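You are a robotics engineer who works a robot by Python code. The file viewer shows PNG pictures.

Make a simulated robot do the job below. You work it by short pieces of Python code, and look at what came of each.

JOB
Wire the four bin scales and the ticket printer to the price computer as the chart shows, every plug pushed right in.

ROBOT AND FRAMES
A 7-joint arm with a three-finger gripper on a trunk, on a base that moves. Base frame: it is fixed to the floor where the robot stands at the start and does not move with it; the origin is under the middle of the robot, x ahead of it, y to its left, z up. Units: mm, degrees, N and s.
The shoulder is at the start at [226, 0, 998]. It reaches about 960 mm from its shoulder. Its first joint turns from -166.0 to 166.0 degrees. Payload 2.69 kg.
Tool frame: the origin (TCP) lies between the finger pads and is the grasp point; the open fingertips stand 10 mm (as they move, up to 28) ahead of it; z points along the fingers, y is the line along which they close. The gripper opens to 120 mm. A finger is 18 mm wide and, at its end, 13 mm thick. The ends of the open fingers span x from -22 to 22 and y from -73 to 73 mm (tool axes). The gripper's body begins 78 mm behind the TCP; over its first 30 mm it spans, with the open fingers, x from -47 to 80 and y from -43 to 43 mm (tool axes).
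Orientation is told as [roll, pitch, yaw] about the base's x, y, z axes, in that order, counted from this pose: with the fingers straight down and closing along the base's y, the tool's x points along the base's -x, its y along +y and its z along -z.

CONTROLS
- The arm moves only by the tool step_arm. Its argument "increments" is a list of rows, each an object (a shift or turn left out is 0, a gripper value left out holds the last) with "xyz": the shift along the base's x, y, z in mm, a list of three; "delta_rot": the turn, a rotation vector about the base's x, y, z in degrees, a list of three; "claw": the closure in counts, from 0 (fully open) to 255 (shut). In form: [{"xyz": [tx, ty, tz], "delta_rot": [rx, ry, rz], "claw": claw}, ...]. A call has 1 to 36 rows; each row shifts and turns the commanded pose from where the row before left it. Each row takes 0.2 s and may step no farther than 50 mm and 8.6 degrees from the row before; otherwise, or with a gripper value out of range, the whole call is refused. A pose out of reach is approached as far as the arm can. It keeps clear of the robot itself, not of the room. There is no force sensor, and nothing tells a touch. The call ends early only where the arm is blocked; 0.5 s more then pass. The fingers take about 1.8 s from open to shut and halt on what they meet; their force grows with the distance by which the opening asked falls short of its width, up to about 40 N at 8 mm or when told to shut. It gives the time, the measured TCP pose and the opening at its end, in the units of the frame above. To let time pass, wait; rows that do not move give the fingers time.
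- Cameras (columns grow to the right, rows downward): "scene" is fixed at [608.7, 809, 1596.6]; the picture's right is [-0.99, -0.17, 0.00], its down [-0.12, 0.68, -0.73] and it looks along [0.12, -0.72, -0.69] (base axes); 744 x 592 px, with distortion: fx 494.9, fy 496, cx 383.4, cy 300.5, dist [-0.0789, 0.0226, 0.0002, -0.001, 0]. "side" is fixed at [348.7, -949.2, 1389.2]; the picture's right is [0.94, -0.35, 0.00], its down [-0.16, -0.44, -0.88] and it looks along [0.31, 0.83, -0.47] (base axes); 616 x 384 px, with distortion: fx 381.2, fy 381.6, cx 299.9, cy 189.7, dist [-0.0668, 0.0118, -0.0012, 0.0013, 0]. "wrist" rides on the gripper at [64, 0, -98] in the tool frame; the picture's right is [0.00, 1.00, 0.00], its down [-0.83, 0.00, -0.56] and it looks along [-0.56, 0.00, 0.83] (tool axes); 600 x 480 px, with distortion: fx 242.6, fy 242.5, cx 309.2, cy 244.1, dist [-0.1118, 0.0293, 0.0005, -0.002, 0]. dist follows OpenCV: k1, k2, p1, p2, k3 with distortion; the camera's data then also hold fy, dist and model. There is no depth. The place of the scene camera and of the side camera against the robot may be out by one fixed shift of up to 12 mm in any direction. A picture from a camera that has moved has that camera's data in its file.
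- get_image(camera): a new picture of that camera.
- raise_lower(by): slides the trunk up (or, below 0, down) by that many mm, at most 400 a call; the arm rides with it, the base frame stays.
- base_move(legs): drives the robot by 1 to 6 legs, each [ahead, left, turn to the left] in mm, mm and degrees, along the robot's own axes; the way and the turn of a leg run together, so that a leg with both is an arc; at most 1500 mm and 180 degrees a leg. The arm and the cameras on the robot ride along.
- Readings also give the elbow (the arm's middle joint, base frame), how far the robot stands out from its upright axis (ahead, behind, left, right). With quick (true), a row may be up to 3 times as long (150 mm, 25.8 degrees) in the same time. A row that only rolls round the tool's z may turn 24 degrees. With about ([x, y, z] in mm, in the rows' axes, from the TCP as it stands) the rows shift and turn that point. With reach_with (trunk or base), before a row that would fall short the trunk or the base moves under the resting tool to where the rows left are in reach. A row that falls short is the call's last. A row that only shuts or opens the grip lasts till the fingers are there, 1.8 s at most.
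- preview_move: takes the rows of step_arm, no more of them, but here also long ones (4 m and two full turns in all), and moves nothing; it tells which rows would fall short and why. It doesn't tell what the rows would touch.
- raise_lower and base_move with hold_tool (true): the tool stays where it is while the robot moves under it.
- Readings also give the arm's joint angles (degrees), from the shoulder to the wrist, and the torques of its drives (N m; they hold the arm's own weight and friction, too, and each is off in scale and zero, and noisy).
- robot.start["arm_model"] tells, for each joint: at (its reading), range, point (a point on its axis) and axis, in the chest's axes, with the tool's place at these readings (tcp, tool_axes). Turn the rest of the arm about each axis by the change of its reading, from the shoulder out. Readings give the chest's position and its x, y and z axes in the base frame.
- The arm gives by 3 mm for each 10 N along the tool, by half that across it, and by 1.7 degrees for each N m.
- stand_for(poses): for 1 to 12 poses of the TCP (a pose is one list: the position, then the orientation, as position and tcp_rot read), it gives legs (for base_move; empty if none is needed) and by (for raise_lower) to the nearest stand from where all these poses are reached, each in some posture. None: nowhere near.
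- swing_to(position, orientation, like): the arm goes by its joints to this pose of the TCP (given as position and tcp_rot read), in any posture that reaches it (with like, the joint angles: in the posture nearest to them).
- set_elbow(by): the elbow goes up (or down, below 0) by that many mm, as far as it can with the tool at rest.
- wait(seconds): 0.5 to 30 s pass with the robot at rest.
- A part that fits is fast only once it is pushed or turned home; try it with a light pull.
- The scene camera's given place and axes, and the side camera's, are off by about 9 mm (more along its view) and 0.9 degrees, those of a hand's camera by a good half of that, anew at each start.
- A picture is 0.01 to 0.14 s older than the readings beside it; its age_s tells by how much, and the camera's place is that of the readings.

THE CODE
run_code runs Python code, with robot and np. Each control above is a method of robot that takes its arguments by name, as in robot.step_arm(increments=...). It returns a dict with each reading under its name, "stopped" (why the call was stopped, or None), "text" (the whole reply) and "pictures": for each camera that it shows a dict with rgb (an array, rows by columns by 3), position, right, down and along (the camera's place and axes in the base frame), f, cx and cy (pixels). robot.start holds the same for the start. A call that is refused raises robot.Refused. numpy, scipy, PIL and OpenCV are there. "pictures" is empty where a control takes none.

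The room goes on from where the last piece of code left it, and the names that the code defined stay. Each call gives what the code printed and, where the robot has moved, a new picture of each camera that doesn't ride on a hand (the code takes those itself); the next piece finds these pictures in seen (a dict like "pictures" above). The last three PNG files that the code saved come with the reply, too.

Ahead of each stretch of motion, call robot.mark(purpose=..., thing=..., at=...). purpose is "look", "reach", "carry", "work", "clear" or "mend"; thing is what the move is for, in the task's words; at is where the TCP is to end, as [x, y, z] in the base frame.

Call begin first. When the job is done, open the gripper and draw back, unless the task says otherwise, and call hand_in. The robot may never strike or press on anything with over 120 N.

Request:
begin()

```text
The code runs in /workdir/runs/start0.
t: 0.0
position: [360.6, -341.4, 999.7]
tcp_rot: [0.0, -0.1, 0.1]
opening: 119.8
joint angles: [5.2, 107.6, 61.7, 116.8, 60.5, 105.4, 49.5]
joint torques: [0.1, 12.52, -7.98, -3.02, -0.06, 0.01, -0.05]
elbow: [559.5, -60.6, 1121.3]
trunk travel left (down, up): [-575.0, 38.0]
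robot x, y, heading: [0.4, 0.6, -0.0]
stands out: [634.0, 306.0, 306.0, 423.0]
chest position: [126.3, 1.3, 997.0]
chest axes: [[1.0, 0.0, 0.0], [0.0, 1.0, 0.0], [0.0, 0.0, 1.0]]
at 0 s; pictures: scene, side
```

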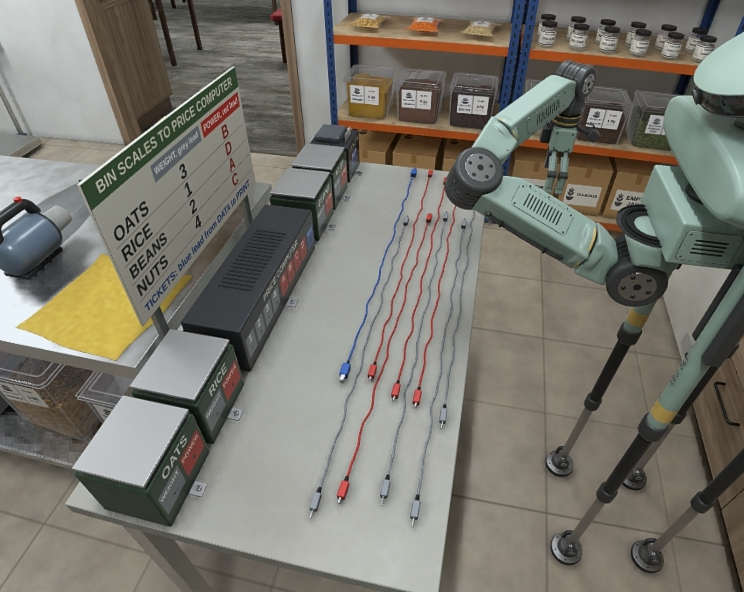

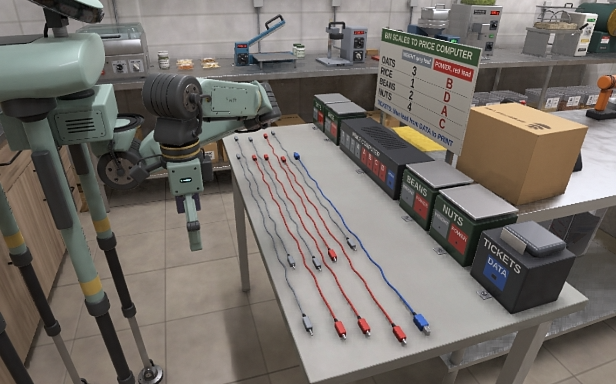

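```python
import cv2, json
from PIL import Image
print(robot.start.keys())
for k,v in robot.start.items():
    if k!='pictures': print(k, v)
for c,p in robot.start['pictures'].items():
    print(c, {k:v for k,v in p.items() if k!='rgb'})
def up(rgb, box=None, s=3, name='a.png'):
    im=Image.fromarray(rgb)
    if box: im=im.crop(box)
    im=im.resize((int(im.width*s),int(im.height*s)),Image.BICUBIC); im.save(name)
P0=robot.start['pictures']
up(P0['scene']['rgb'],(60,50,500,560),2.6,'a.png')
up(P0['side']['rgb'],(210,10,610,384),3.2,'b.png')
w=robot.get_image(camera='wrist')
print(w.keys()); print({k:v for k,v in w['pictures']['wrist'].items() if k!='rgb'})
up(w['pictures']['wrist']['rgb'],None,2,'c.png')
```

```text
dict_keys(['stopped', 'text', 't', 'position', 'tcp_rot', 'opening', 'joint angles', 'joint torques', 'elbow', 'trunk travel left (down, up)', 'robot x, y, heading', 'stands out', 'chest position', 'chest axes', 'pictures', 'arm_model'])
stopped None
text t: 0.0
position: [360.6, -341.4, 999.7]
tcp_rot: [0.0, -0.1, 0.1]
opening: 119.8
joint angles: [5.2, 107.6, 61.7, 116.8, 60.5, 105.4, 49.5]
joint torques: [0.1, 12.52, -7.98, -3.02, -0.06, 0.01, -0.05]
elbow: [559.5, -60.6, 1121.3]
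trunk travel left (down, up): [-575.0, 38.0]
robot x, y, heading: [0.4, 0.6, -0.0]
stands out: [634.0, 306.0, 306.0, 423.0]
chest position: [126.3, 1.3, 997.0]
chest axes: [[1.0, 0.0, 0.0], [0.0, 1.0, 0.0], [0.0, 0.0, 1.0]]
t 0.0
position [360.6, -341.4, 999.7]
tcp_rot [0.0, -0.1, 0.1]
opening 119.8
joint angles [5.2, 107.6, 61.7, 116.8, 60.5, 105.4, 49.5]
joint torques [0.1, 12.52, -7.98, -3.02, -0.06, 0.01, -0.05]
elbow [559.5, -60.6, 1121.3]
trunk travel left (down, up) [-575.0, 38.0]
robot x, y, heading [0.4, 0.6, -0.0]
stands out [634.0, 306.0, 306.0, 423.0]
chest position [126.3, 1.3, 997.0]
chest axes [[1.0, 0.0, 0.0], [0.0, 1.0, 0.0], [0.0, 0.0, 1.0]]
arm_model {'at': [5.18, 107.64, 61.75, 116.82, 60.54, 105.4, 49.48], 'range': [[-164.0, 164.0], [-66.0, 124.0], [-147.0, 147.0], [2.0, 147.0], [-164.0, 164.0], [-115.0, 115.0], [-172.0, 172.0]], 'point': [[100.0, 0.0, 100.0], [100.0, 0.0, 0.0], [202.5, -9.3, 32.7], [433.8, -61.5, 125.0], [388.0, -162.3, 172.4], [234.5, -341.7, 237.4], [234.5, -341.7, 167.4]], 'axis': [[0.0, 0.0, -1.0], [-0.0904, -0.9959, 0.0], [0.9491, -0.0861, 0.3031], [0.2231, -0.4956, -0.8394], [-0.6268, -0.7325, 0.2658], [0.7598, -0.6502, -0.0002], [-0.0004, -0.0002, -1.0]], 'slides': [False, False, False, False, False, False, False], 'tcp': [234.4, -341.7, 2.0], 'tool_axes': [[-1.0, 0.0006, 0.0004], [0.0006, 1.0, -0.0002], [-0.0004, -0.0002, -1.0]]}
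scene {'position': array([ 608.7,  809. , 1596.6]), 'right': array([-0.9853, -0.1708,  0.    ]), 'down': array([-0.1171,  0.6756, -0.7279]), 'along': array([ 0.1243, -0.7172, -0.6857]), 'f': 494.9, 'cx': 383.4, 'cy': 300.5, 'fy': 496.0, 'dist': array([-0.0789,  0.0226,  0.0002, -0.001 ,  0.    ]), 'model': 'radial', 'age_s': 0.084}
wrist {'position': array([ 297. , -340.8, 1098.5]), 'right': array([-0.0046,  1.    ,  0.0014]), 'down': array([0.8318, 0.003 , 0.5549]), 'along': array([ 0.5549,  0.0038, -0.8318]), 'f': 242.6, 'cx': 309.2, 'cy': 244.1, 'fy': 242.5, 'dist': array([-0.1118,  0.0293,  0.0005, -0.002 ,  0.    ]), 'model': 'radial', 'age_s': 0.034}
side {'position': array([ 348.7, -949.2, 1389.2]), 'right': array([ 0.9381, -0.3463,  0.    ]), 'down': array([-0.1631, -0.4418, -0.8822]), 'along': array([ 0.3055,  0.8276, -0.4709]), 'f': 381.2, 'cx': 299.9, 'cy': 189.7, 'fy': 381.6, 'dist': array([-0.0668,  0.0118, -0.0012,  0.0013,  0.    ]), 'model': 'radial', 'age_s': 0.056}
dict_keys(['stopped', 'text', 'taken', 'pictures'])
{'position': array([ 297. , -340.8, 1098.5]), 'right': array([-0.0046,  1.    ,  0.0014]), 'down': array([0.8318, 0.003 , 0.5549]), 'along': array([ 0.5549,  0.0038, -0.8318]), 'f': 242.6, 'cx': 309.2, 'cy': 244.1, 'fy': 242.5, 'dist': array([-0.1118,  0.0293,  0.0005, -0.002 ,  0.    ]), 'model': 'radial', 'age_s': 0.034}
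at 0 s; pictures: a.png, b.png, c.png
```

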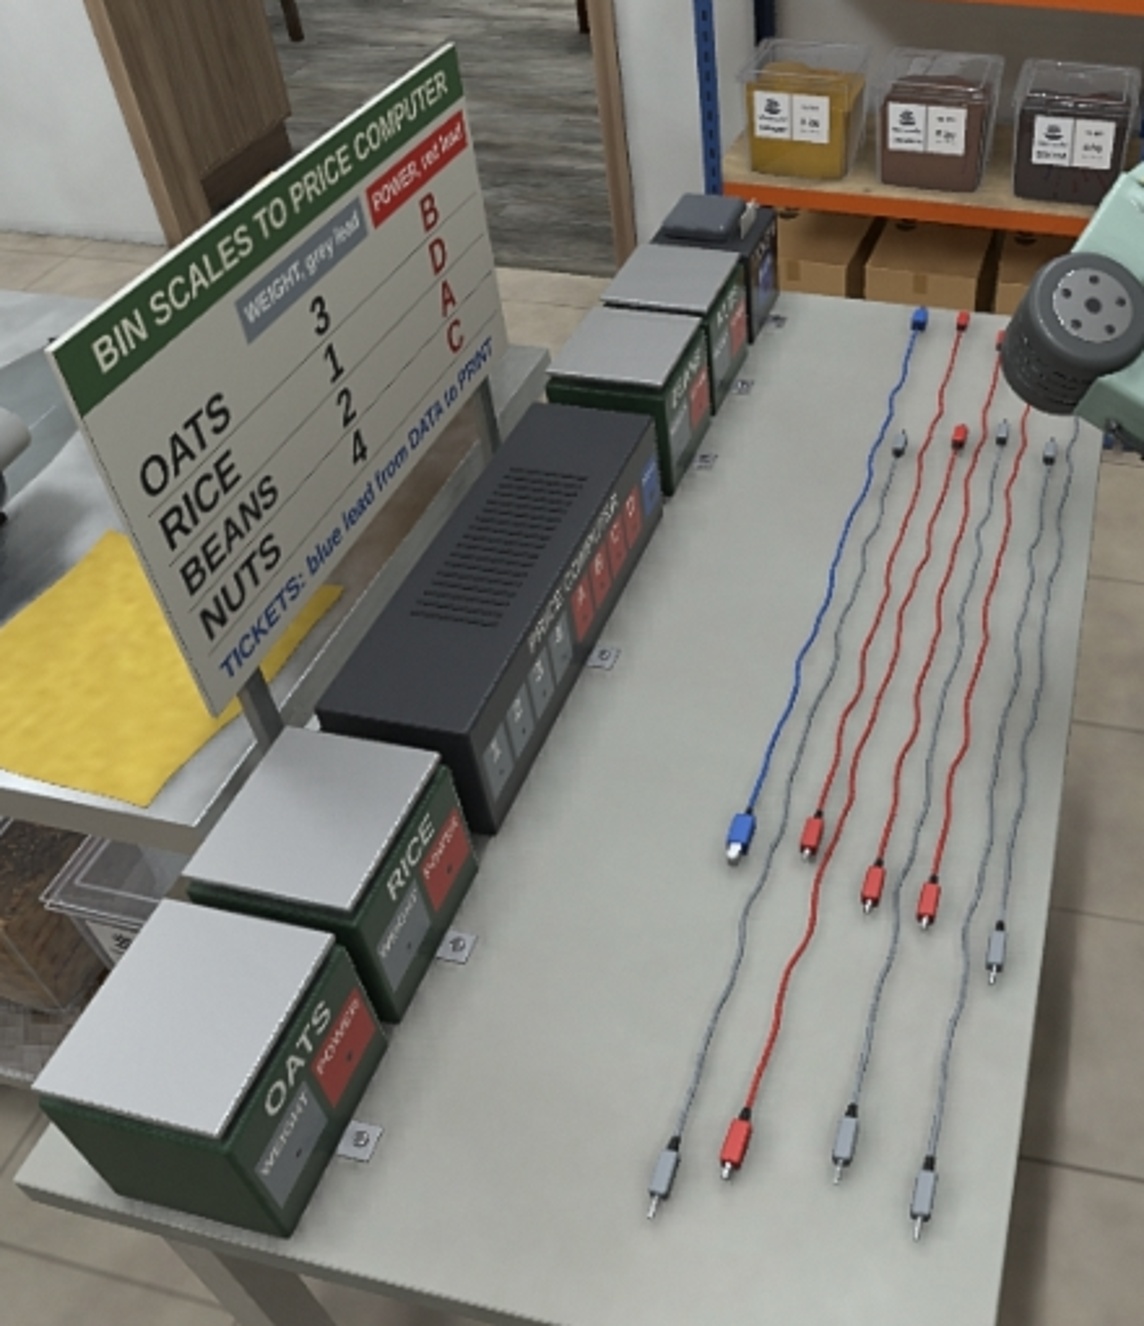

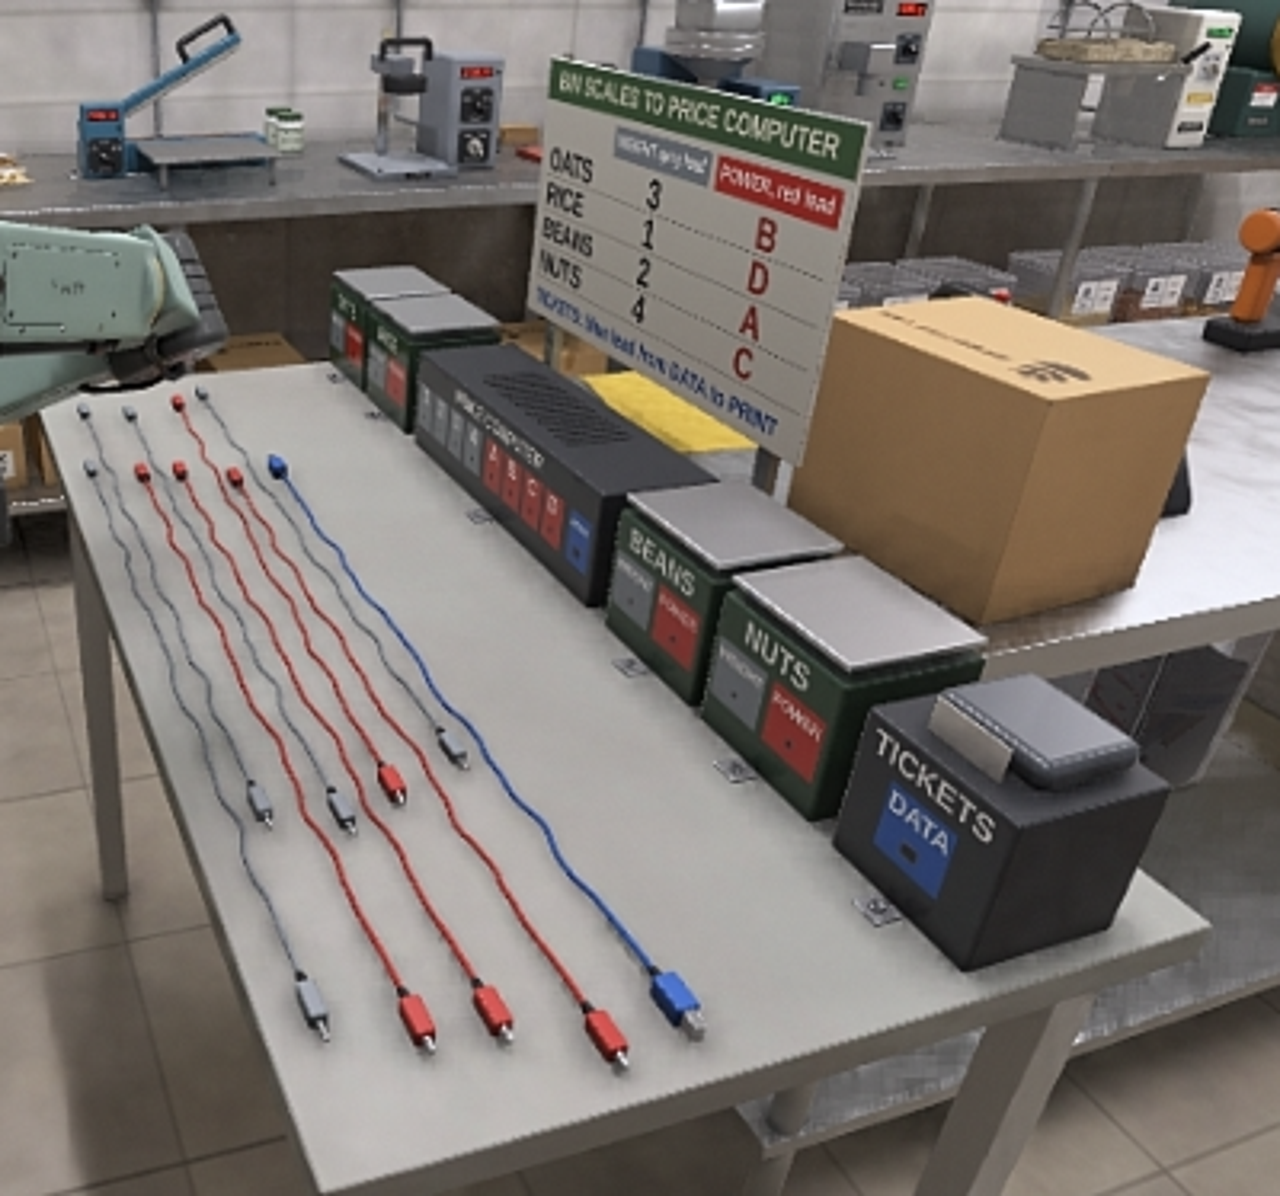

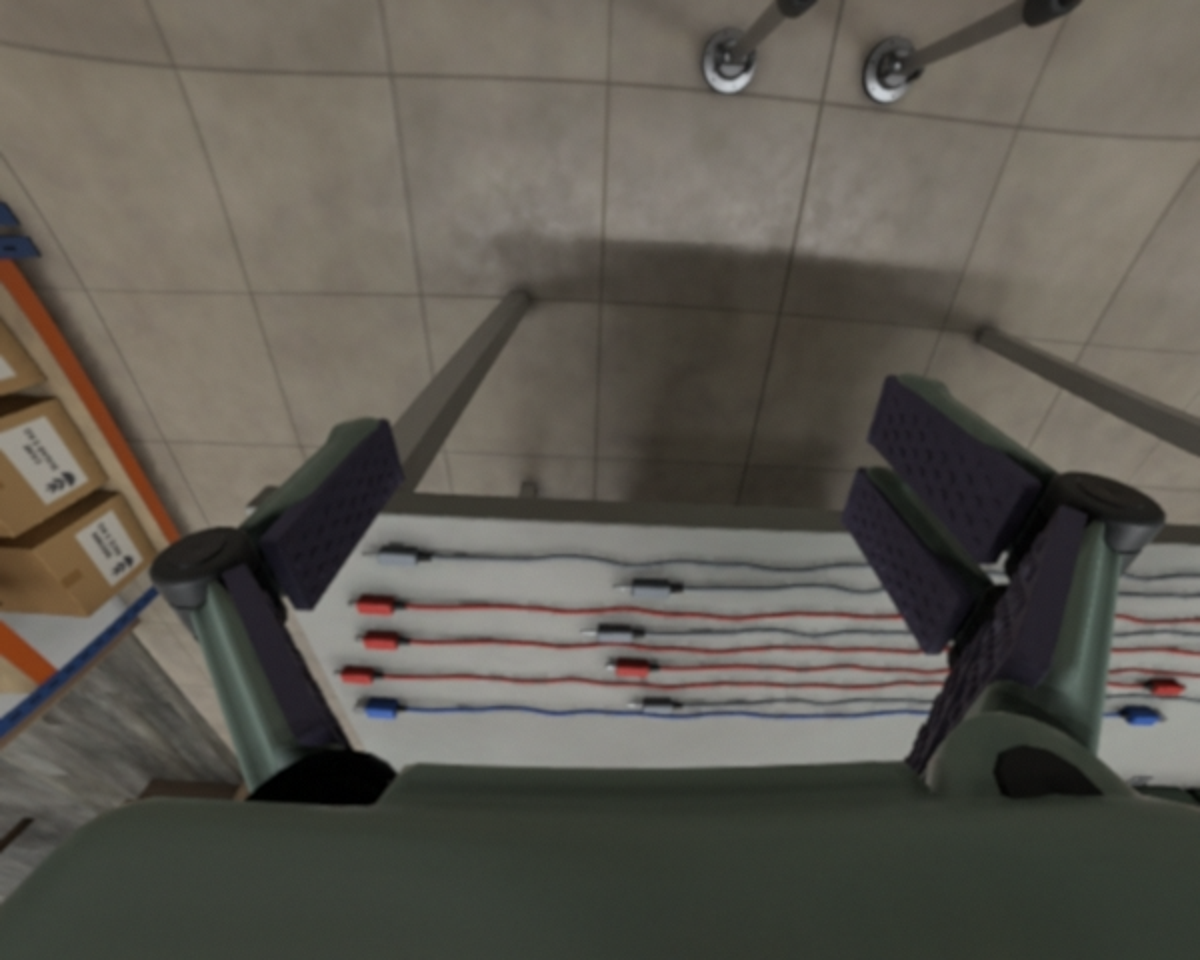

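```python
from scipy.spatial.transform import Rotation as Rot
from scipy.optimize import least_squares
from PIL import ImageDraw
def Kof(c): return np.array([[c['f'],0,c['cx']],[0,c['fy'],c['cy']],[0,0,1.]])
def Rof(c):
    R=np.array([c['right'],c['down'],c['along']],float)
    U,S,Vt=np.linalg.svd(R); return U@Vt
def proj(P,c):
    P=np.atleast_2d(np.array(P,float)); q=(P-c['position'])@Rof(c).T
    x=q[:,0]/q[:,2]; y=q[:,1]/q[:,2]; k1,k2,p1,p2,k3=c['dist']; r2=x*x+y*y
    d=1+k1*r2+k2*r2*r2+k3*r2**3
    xd=x*d+2*p1*x*y+p2*(r2+2*x*x); yd=y*d+p1*(r2+2*y*y)+2*p2*x*y
    return np.stack([c['f']*xd+c['cx'],c['fy']*yd+c['cy']],1)
def undist(uv,c):
    uv=np.atleast_2d(np.array(uv,float))
    return cv2.undistortPointsIter(uv.reshape(-1,1,2),Kof(c),np.array(c['dist'],float),None,None,(cv2.TERM_CRITERIA_COUNT|cv2.TERM_CRITERIA_EPS,100,1e-9)).reshape(-1,2)
def ray(uv,c):
    n=undist(uv,c); d=np.c_[n,np.ones(len(n))]@Rof(c); return d/np.linalg.norm(d,axis=1)[:,None]
def onz(uv,c,z):
    d=ray(uv,c); t=(z-c['position'][2])/d[:,2]; return c['position']+d*t[:,None]
def onplane(uv,c,p0,n):
    d=ray(uv,c); t=((np.array(p0)-c['position'])@n)/(d@n); return c['position']+d*t[:,None]
def tri(obs):
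    A=np.zeros((3,3)); b=np.zeros(3)
    for uv,c in obs:
        d=ray(uv,c)[0]; M=np.eye(3)-np.outer(d,d); A+=M; b+=M@c['position']
    p=np.linalg.solve(A,b)
    return p,[float(np.linalg.norm(np.cross(p-c['position'],ray(uv,c)[0]))) for uv,c in obs]
def avg(cam,n=6):
    ps=[robot.get_image(camera=cam)['pictures'][cam] for i in range(n)]
    c=dict(ps[-1]); c['rgb']=np.mean([p['rgb'].astype(float) for p in ps],0).round().astype(np.uint8); return c
def grid(rgb,box,s,name,step=10,pts=None,gain=1.0,lines=False):
    a=np.clip(rgb.astype(float)*gain,0,255).astype(np.uint8)
    im=Image.fromarray(a).crop(box); im=im.resize((int(im.width*s),int(im.height*s)),Image.BICUBIC)
    d=ImageDraw.Draw(im)
    for x in range((box[0]//step+1)*step,box[2],step):
        X=(x-box[0]+.5)*s; d.line([X,0,X,im.height if lines else 8],fill=(255,255,0)); d.text((X+2,8),str(x),fill=(255,255,0))
    for y in range((box[1]//step+1)*step,box[3],step):
        Y=(y-box[1]+.5)*s; d.line([0,Y,im.width if lines else 8,Y],fill=(255,255,0)); d.text((10,Y-5),str(y),fill=(255,255,0))
    if pts is not None:
        for p in pts:
            X=(p[0]-box[0]+.5)*s; Y=(p[1]-box[1]+.5)*s; d.ellipse([X-2,Y-2,X+2,Y+2],fill=(0,255,0))
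    if name: im.save(name)
    return im
S0=avg('scene',8); D0=avg('side',8); W0=avg('wrist',6)
grid(S0['rgb'],(290,350,470,540),6,'a.png')
grid(D0['rgb'],(280,230,450,350),7,'b.png')
grid(S0['rgb'],(340,150,500,240),7,'c.png')
print(robot.get_image(camera='side')['text'])
```

```text
taken
at 0 s; pictures: a.png, b.png, c.png
```

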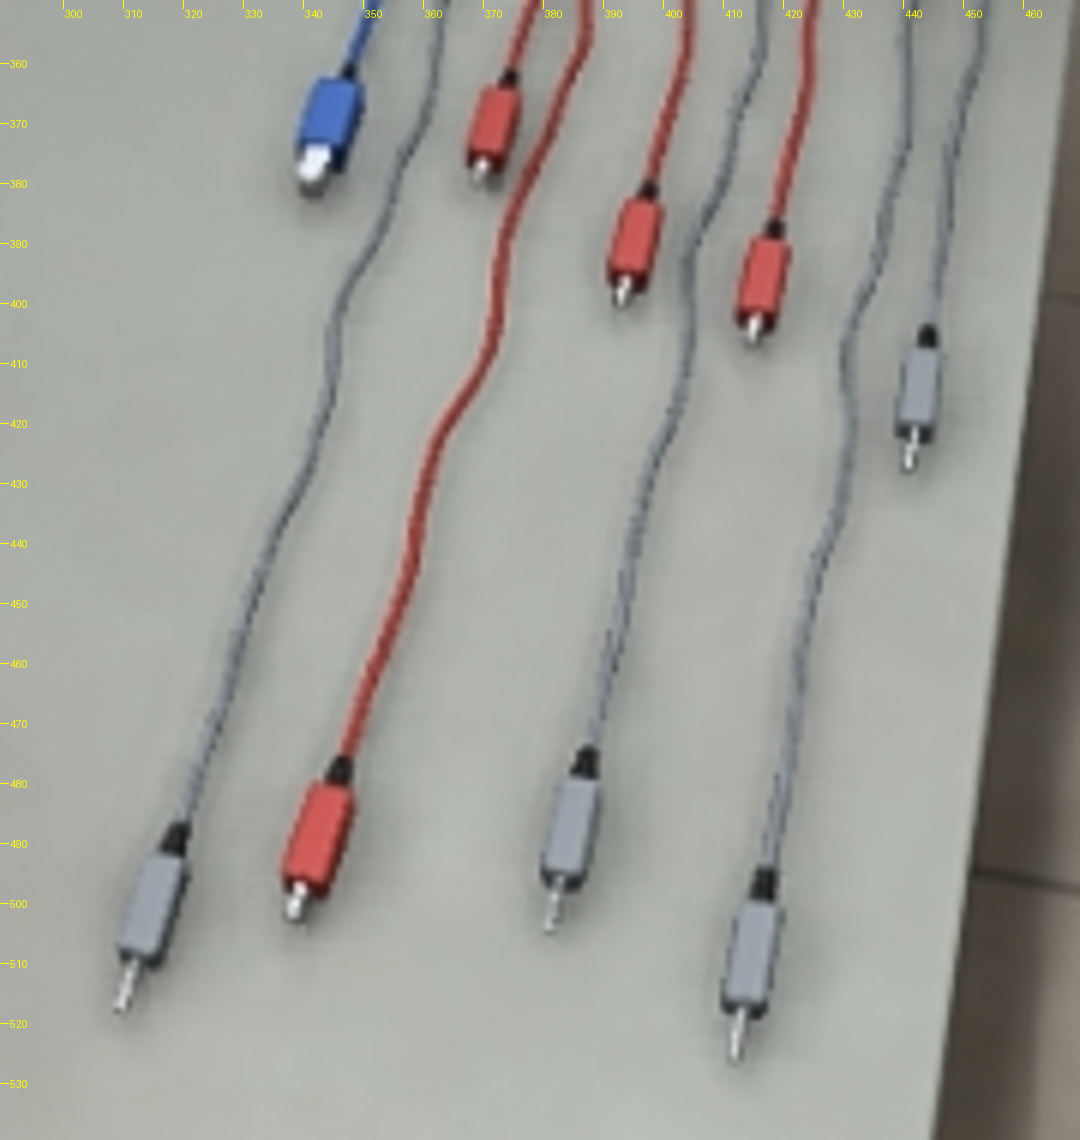

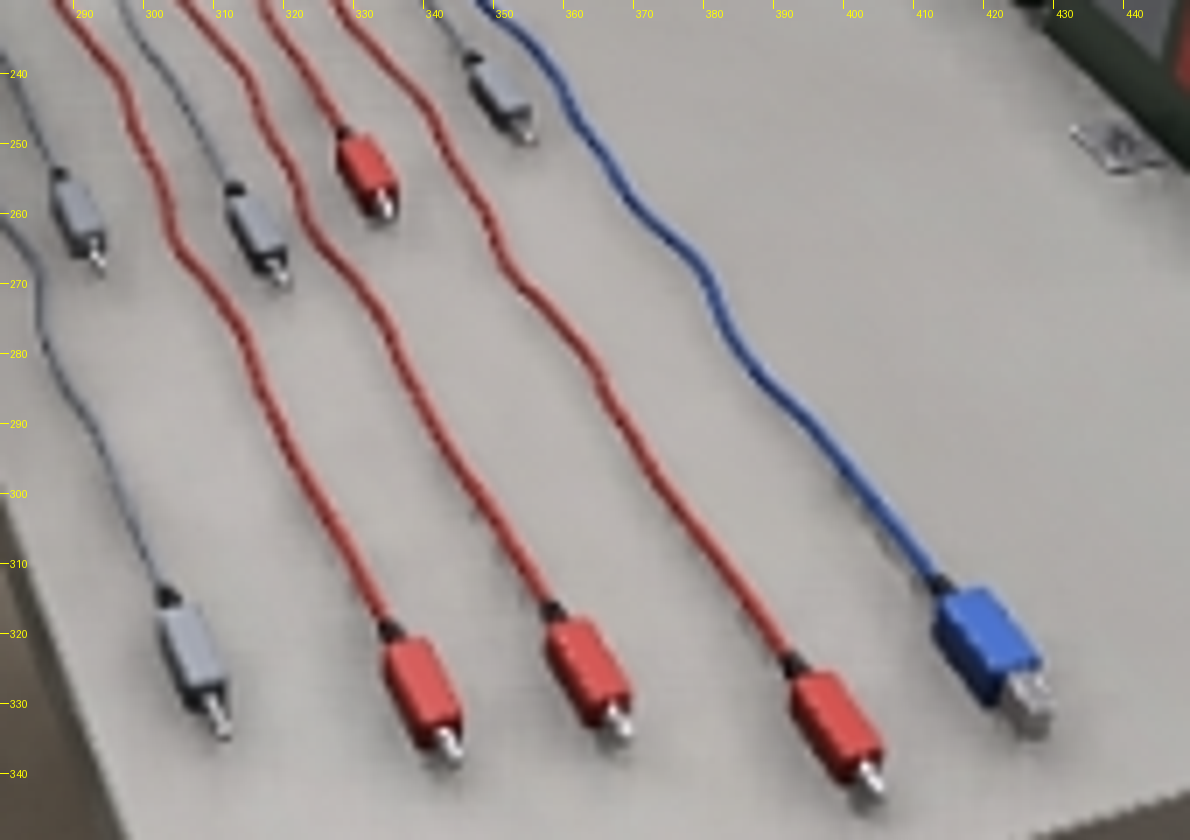

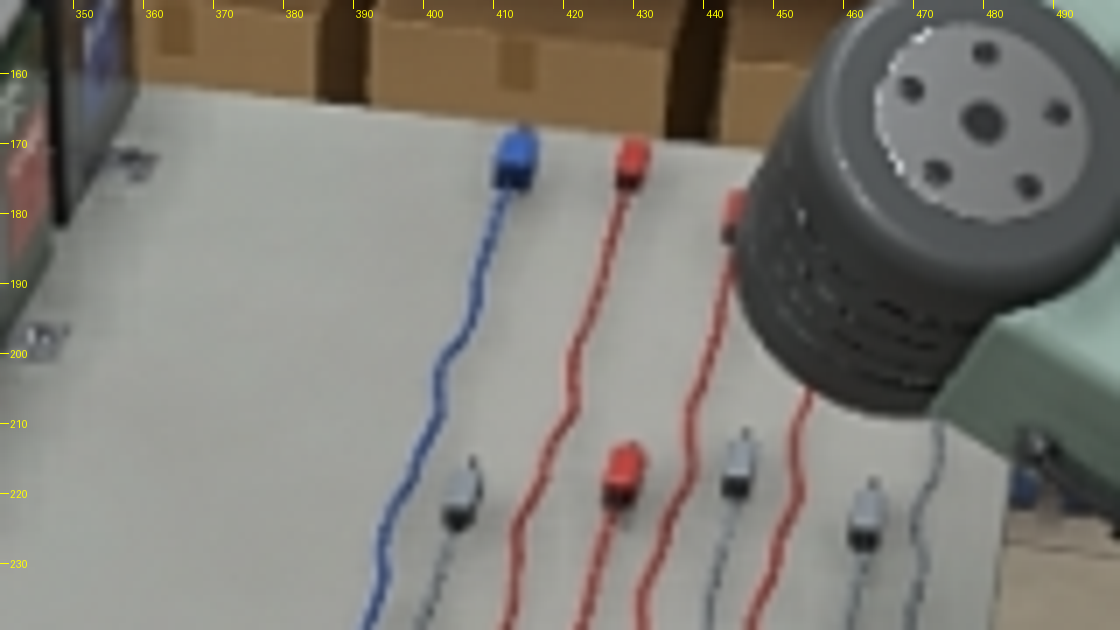

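```python
grid(D0['rgb'],(215,110,400,215),6.5,'a.png')
grid(D0['rgb'],(380,150,600,330),5.5,'b.png')
grid(W0['rgb'],(150,240,600,400),3,'c.png',step=20)
```

```text
at 0 s; pictures: a.png, b.png, c.png
```

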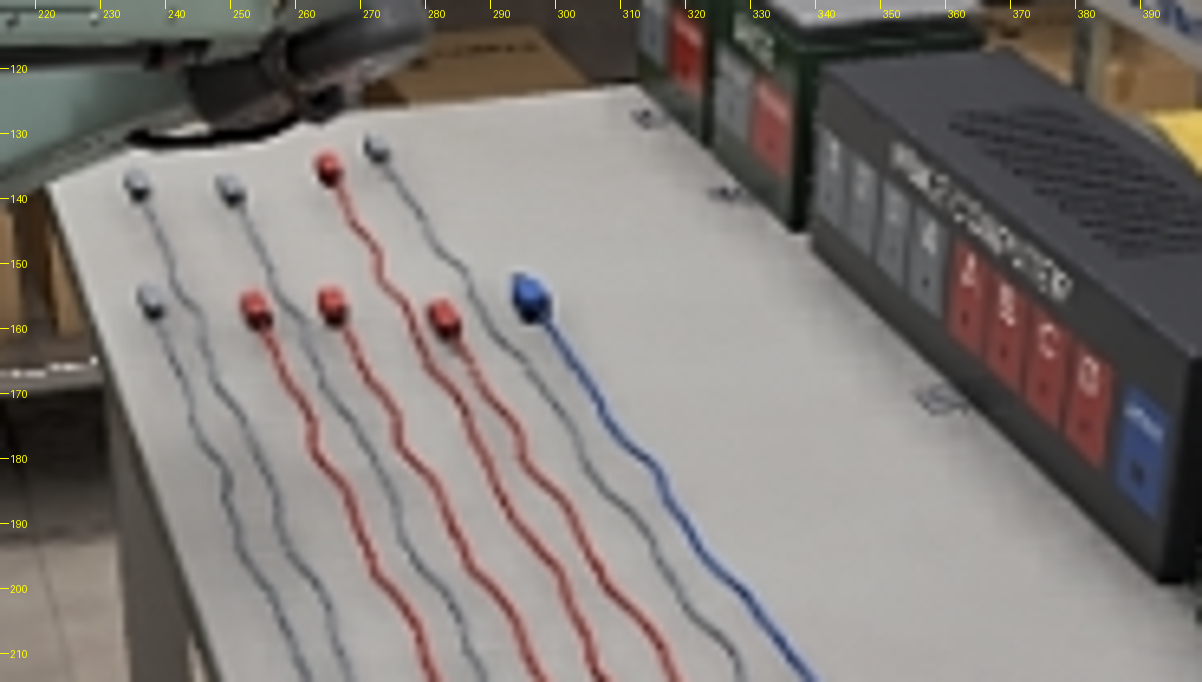

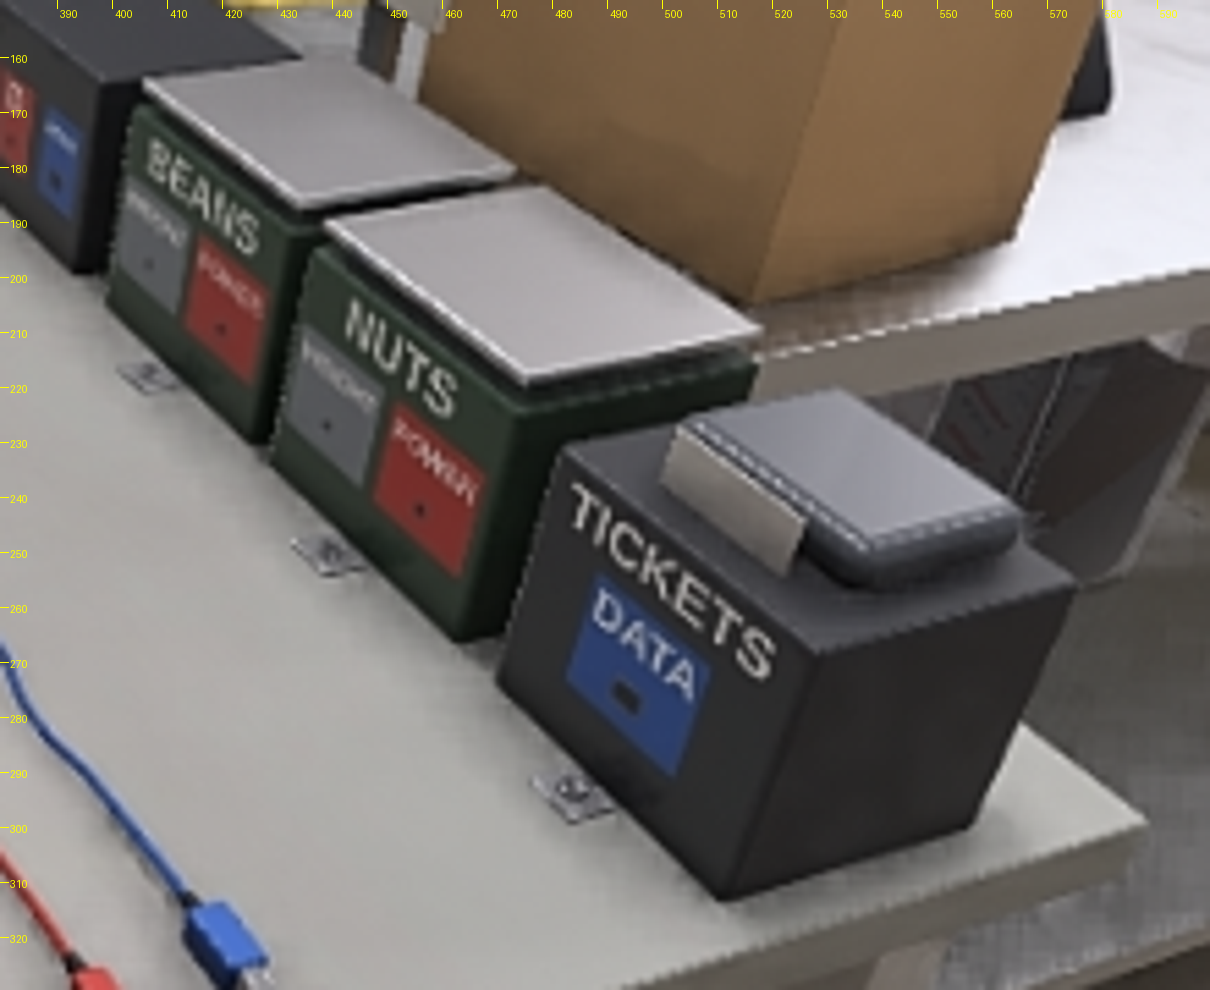

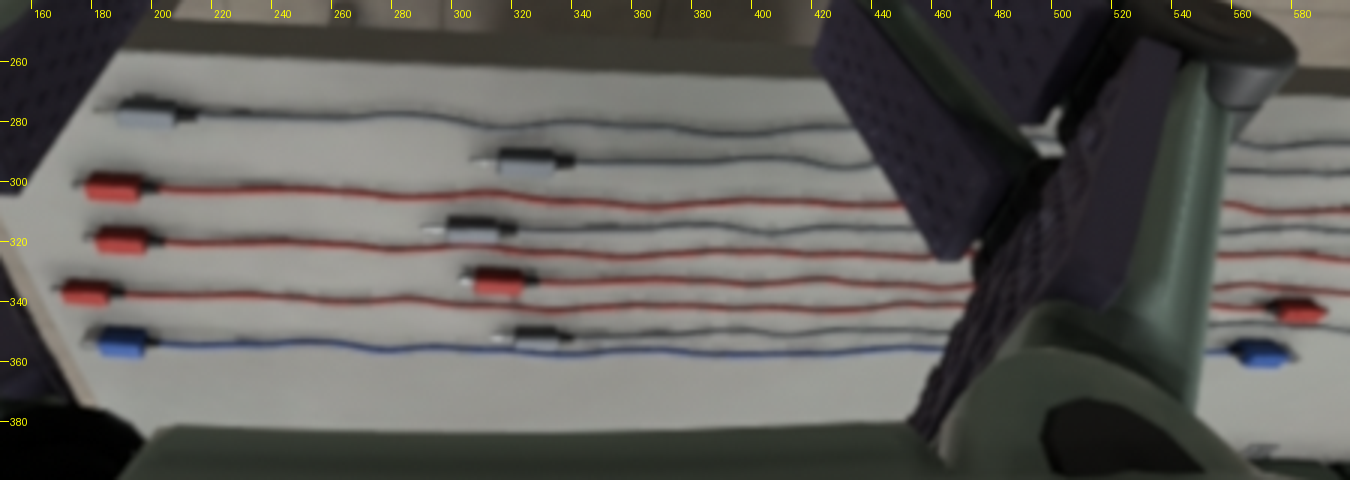

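```python
grid(S0['rgb'],(60,320,270,540),5.5,'a.png')
grid(S0['rgb'],(170,190,330,380),6,'b.png')
grid(S0['rgb'],(255,110,375,250),8,'c.png')
```

```text
at 0 s; pictures: a.png, b.png, c.png
```

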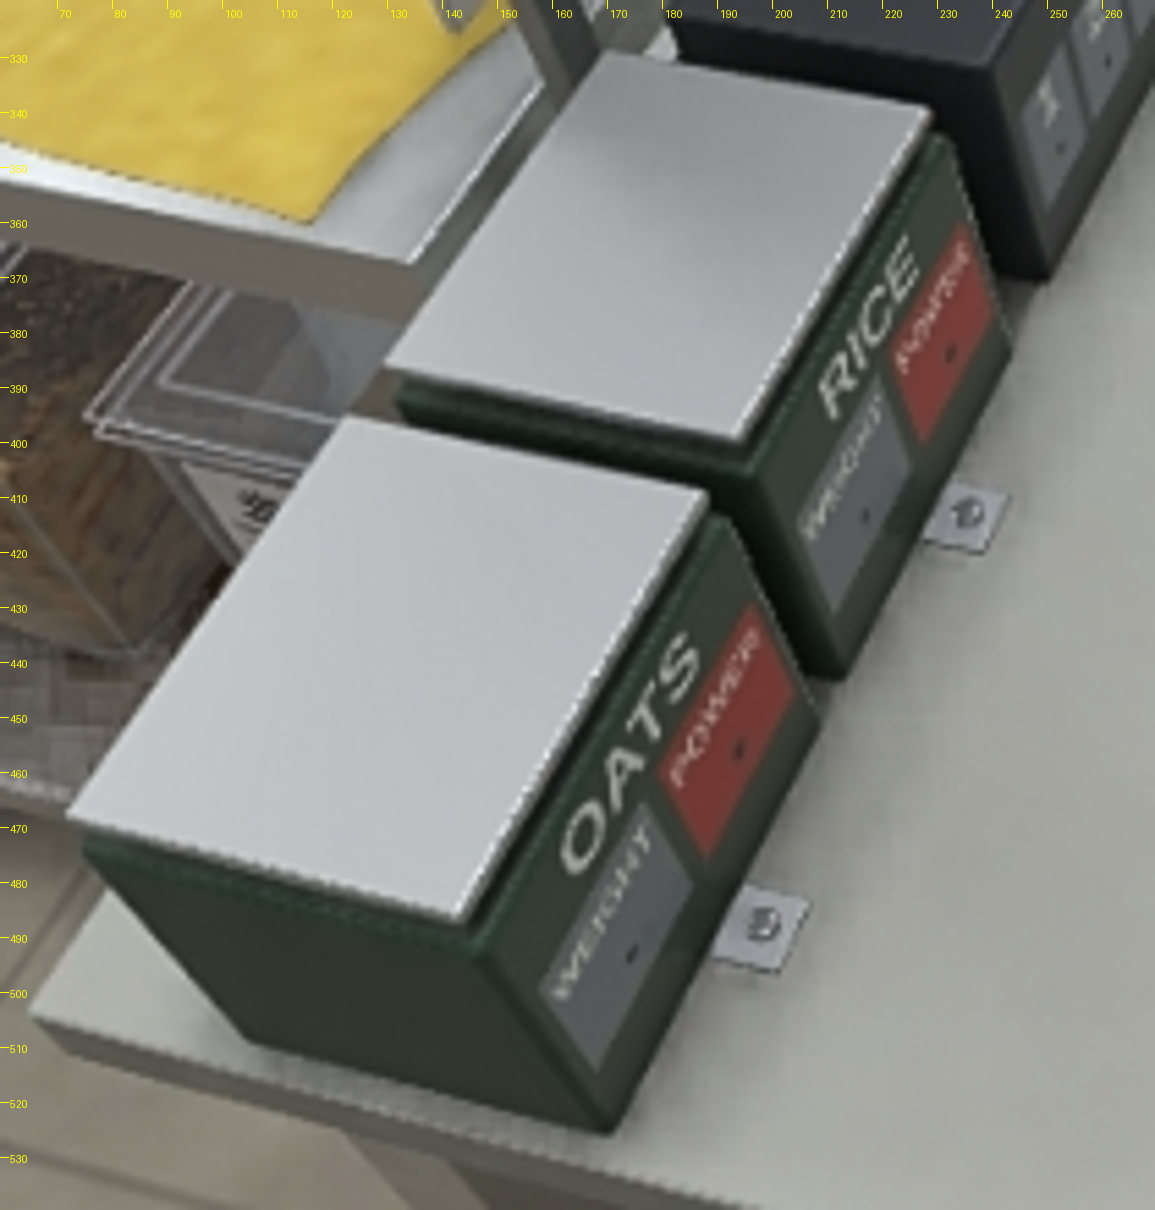

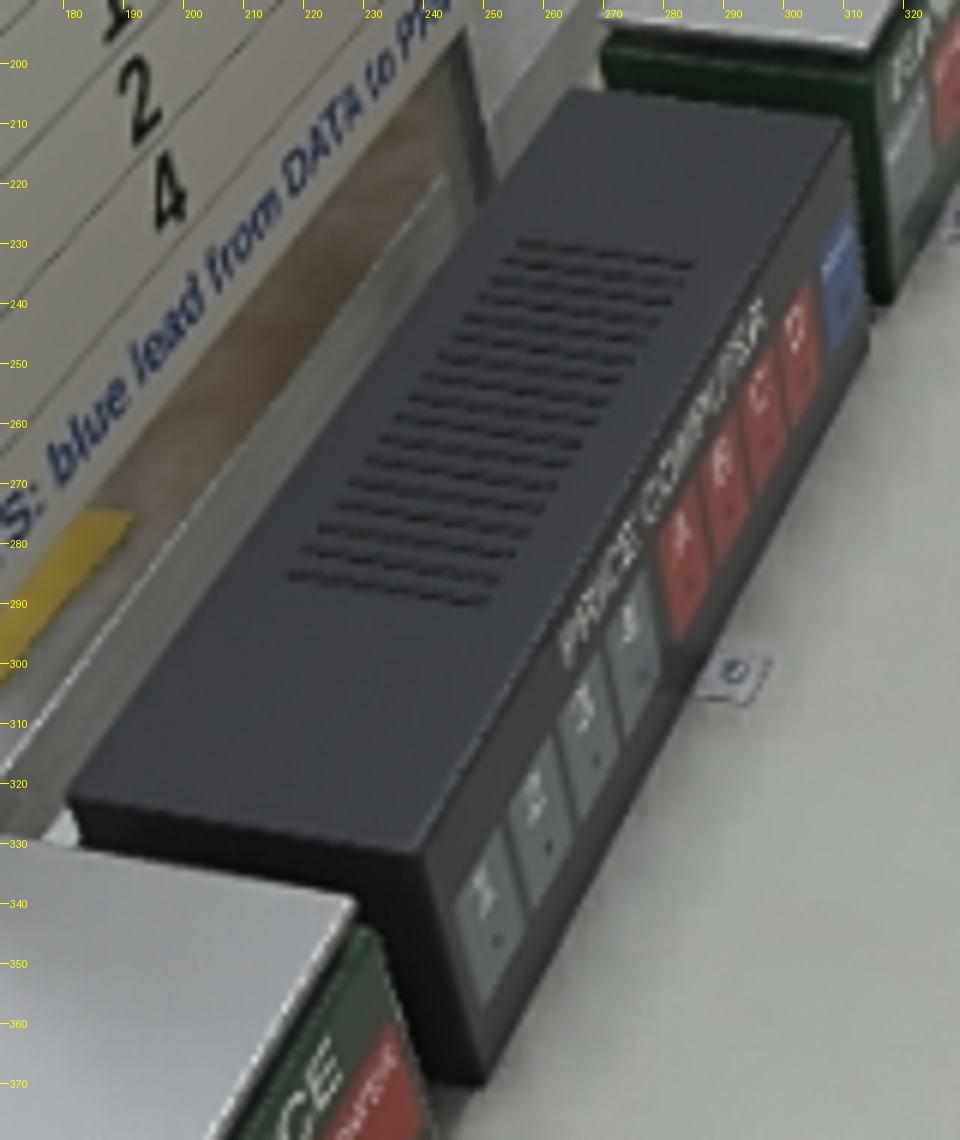

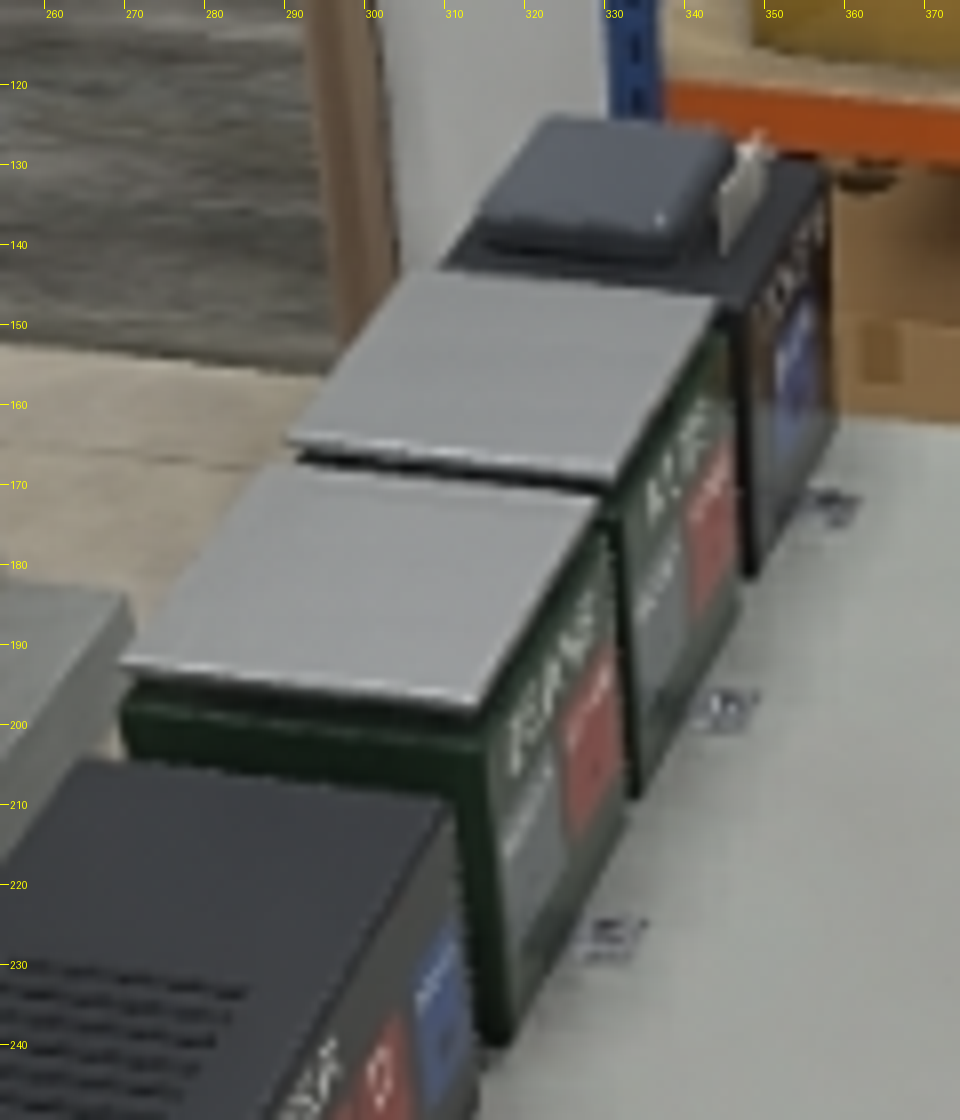

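```python
def cp(b,s): return lambda X,Y:(b[0]+X/s-.5,b[1]+Y/s-.5)
sa=cp((290,350),6); sc=cp((340,150),7); db=cp((280,230),7); da=cp((215,110),6.5); wc=cp((150,240),3)
s1=cp((60,320),5.5); s2=cp((170,190),6); s3=cp((255,110),8); d2=cp((380,150),5.5)
OS={'1L':sa(330,122),'3L':sa(493,128),'5L':sa(635,243),'7L':sa(762,282),'9L':sa(918,393),'2L':sa(153,908),'4L':sa(318,838),'6L':sa(570,831),'8L':sa(753,955),
'1R':sc(516,160),'3R':sc(632,163),'2R':sc(463,499),'4R':sc(624,475),'6R':sc(739,468),'8R':sc(866,521),
'pBbl':s3(118,662),'pBfl':s3(478,703),'pBfr':s3(603,496),'pNbl':s3(285,440),'pNfl':s3(612,473),'pNfr':s3(718,298),'pNbr':s3(412,270),
'sO':s1(763,923),'sR':s1(967,513),'sC':s2(733,671),'sB':s3(608,938),'sN':s3(722,710),'sT':s3(828,505),
'k4':s2(642,677),'kA':s2(689,587),'kB':s2(729,512),'kC':s2(767,441),'kD':s2(803,375),'kP':s2(843,297),'cfl':s2(418,853),'cfr':s2(848,120)}
OD={'1R':db(987,647),'3R':db(837,729),'5R':db(589,671),'7R':db(423,692),'9R':db(193,656),'2R':db(499,98),'4R':db(367,172),'6R':db(257,234),'8R':db(79,219),
'1L':da(531,299),'3L':da(444,318),'5L':da(332,306),'7L':da(256,309),'9L':da(151,302),'2L':da(376,150),'4L':da(328,169),'6L':da(231,191),'8L':da(137,186),
'pBfl':d2(143,80),'pBfr':d2(298,205),'pBbl':d2(355,60),'pNfl':d2(325,222),'pNfr':d2(526,380),'pNbr':d2(762,328),'pNbl':d2(543,186),
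'sO':da(647,118),'sR':da(727,192),'sC':da(942,402),'sB':d2(150,375),'sN':d2(330,550),'sT':d2(574,790),
'k4':da(924,282),'kA':da(965,318),'kB':da(1003,352),'kC':da(1043,388),'kD':da(1085,426),'kP':da(1138,472),'cfl':da(818,68),'cfr':d2(101,83)}
OW={'9R':wc(147,112),'7R':wc(113,187),'5R':wc(122,240),'3R':wc(86,293),'1R':wc(121,342),'8R':wc(527,162),'6R':wc(472,229),'4R':wc(498,281),'2R':wc(536,338),'3L':wc(1299,311),'1L':wc(1262,353)}
def adj(c,x):
    d=dict(c); R=Rof(c)@Rot.from_rotvec(np.radians(x[3:6])).as_matrix().T
    d['position']=c['position']+x[:3]; d['right'],d['down'],d['along']=R; return d
names=sorted(set(OS)|set(OD)); cams=[S0,D0,W0]; OO=[OS,OD,OW]
X0=np.array([tri([(O[n],c) for O,c in zip(OO,cams) if n in O])[0] for n in names])
def res(x):
    cs=[adj(c,x[6*i:6*i+6]) for i,c in enumerate(cams)]; X=x[19:].reshape(-1,3); r=[]
    for O,c in zip(OO,cs):
        idx=[names.index(n) for n in O]; r+=list(((proj(X[idx],c)-np.array(list(O.values())))/0.4).ravel())
    r+=list(x[0:3]/8)+list(x[3:6]/.55)+list(x[6:9]/8)+list(x[9:12]/.55)+list(x[12:15]/3)+list(x[15:18]/.3)
    for i,n in enumerate(names):
        if n[0].isdigit(): r.append((X[i,2]-x[18]-{'1':7.5,'3':6.5,'4':6.5,'5':6.5,'7':6.5}.get(n[0],5.5))/.7)
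        if n[0]=='s': r.append((X[i,2]-x[18]-3)/1)
    return np.array(r)
o=least_squares(res,np.r_[np.zeros(18),750,X0.ravel()])
np.set_printoptions(precision=2,suppress=True,linewidth=160)
print(o.x[:19],np.sqrt(np.mean(o.fun**2)))
PT=dict(zip(names,o.x[19:].reshape(-1,3)))
for n in names: print(n,PT[n])
SC=adj(S0,o.x[:6]); SD=adj(D0,o.x[6:12]); camfix={'scene':o.x[:6].copy(),'side':o.x[6:12].copy()}
```

```text
[-14.76   3.54  -0.92  -0.38   0.13  -0.6   -5.37  -2.22  -3.59  -0.43  -0.28   0.16   2.83  -0.18   0.63  -0.13  -0.19  -0.23 839.8 ] 0.38304386076496627
1L [762.88 224.91 847.56]
1R [ 722.01 -569.22  847.62]
2L [752.64 487.27 845.31]
2R [ 712.3  -305.54  845.18]
3L [711.27 217.33 846.45]
3R [ 671.56 -576.81  846.31]
4L [714.18 461.59 846.31]
4R [ 652.21 -330.    846.46]
5L [659.39 255.05 846.33]
5R [ 621.08 -538.43  846.23]
6L [648.76 448.16 845.22]
6R [ 608.01 -344.7   845.25]
7L [618.77 263.52 846.44]
7R [ 577.81 -530.17  846.44]
8L [596.62 474.28 845.32]
8R [ 557.81 -317.64  845.  ]
9L [568.01 295.46 845.33]
9R [ 526.84 -498.31  845.38]
cfl [944.86 253.   951.99]
cfr [ 924.   -154.6   953.13]
k4 [935.6   99.73 884.13]
kA [933.65  51.34 884.27]
kB [931.62   8.48 884.4 ]
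kC [929.5  -34.31 884.57]
kD [927.32 -76.59 884.57]
kP [ 924.59 -127.06  886.13]
pBbl [1041.61 -197.27  965.46]
pBfl [ 923.66 -186.76  967.93]
pBfr [ 916.35 -317.25  967.32]
pNbl [1031.46 -339.33  967.19]
pNbr [1024.07 -467.41  968.59]
pNfl [ 917.6  -333.77  967.04]
pNfr [ 910.11 -462.79  967.38]
sB [ 906.95 -249.42  842.13]
sC [923.12  48.43 841.91]
sN [ 900.31 -395.24  842.44]
sO [944.24 497.51 842.77]
sR [937.21 351.35 843.09]
sT [ 892.27 -548.2   842.88]
at 0 s; pictures: none, as the robot has not moved
```

```python
print('edge scene',onz([(445,540),(466,360),(481,232)],SC,840))
print('edge side',onz([(222,138),(247,213),(297,349),(311,382),(588,298.5)],SD,840))
print('feet',onz([(566,548),(648,556),(560,462),(632,478)],SC,25))
grid(S0['rgb'],(500,20,744,592),2,'a.png',step=20)
grid(D0['rgb'],(0,0,280,384),3,'b.png',step=20)
for lab,ps in {'all':[[885,-548,906,0,0,-3],[935,530,906,0,0,-3],[568,290,870,0,0,87],[527,-490,870,0,0,-93],[752,480,870,0,0,87],[722,-560,870,0,0,-93],[905,0,906,0,0,-3]],
   'blue':[[885,-548,906,0,0,-3],[722,-560,870,0,0,-93],[763,220,870,0,0,87],[900,-127,906,0,0,-3]]}.items():
    try: print(lab,robot.stand_for(poses=ps))
    except Exception as e: print(lab,e)
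```

```text
edge scene [[ 546.53  513.01  840.  ]
 [ 531.34  155.    840.  ]
 [ 509.03 -294.42  840.  ]]
edge side [[ 547.94  508.16  840.  ]
 [ 513.25  -82.17  840.  ]
 [ 492.26 -541.01  840.  ]
 [ 491.72 -607.56  840.  ]
 [1086.49 -637.6   840.  ]]
feet [[ 121.38  160.1    25.  ]
 [-131.47  150.51   25.  ]
 [ 115.71 -137.98   25.  ]
 [-129.31 -111.4    25.  ]]
all {'stopped': None, 'text': 'legs: [[375.0, 0.0, 0.0]]\nby: 0.0', 'legs': [[375.0, 0.0, 0.0]], 'by': 0.0, 'pictures': {}}
blue {'stopped': None, 'text': 'legs: [[225.0, -225.0, 0.0]]\nby: 0.0', 'legs': [[225.0, -225.0, 0.0]], 'by': 0.0, 'pictures': {}}
at 0 s; pictures: scene, side, a.png, b.png
```

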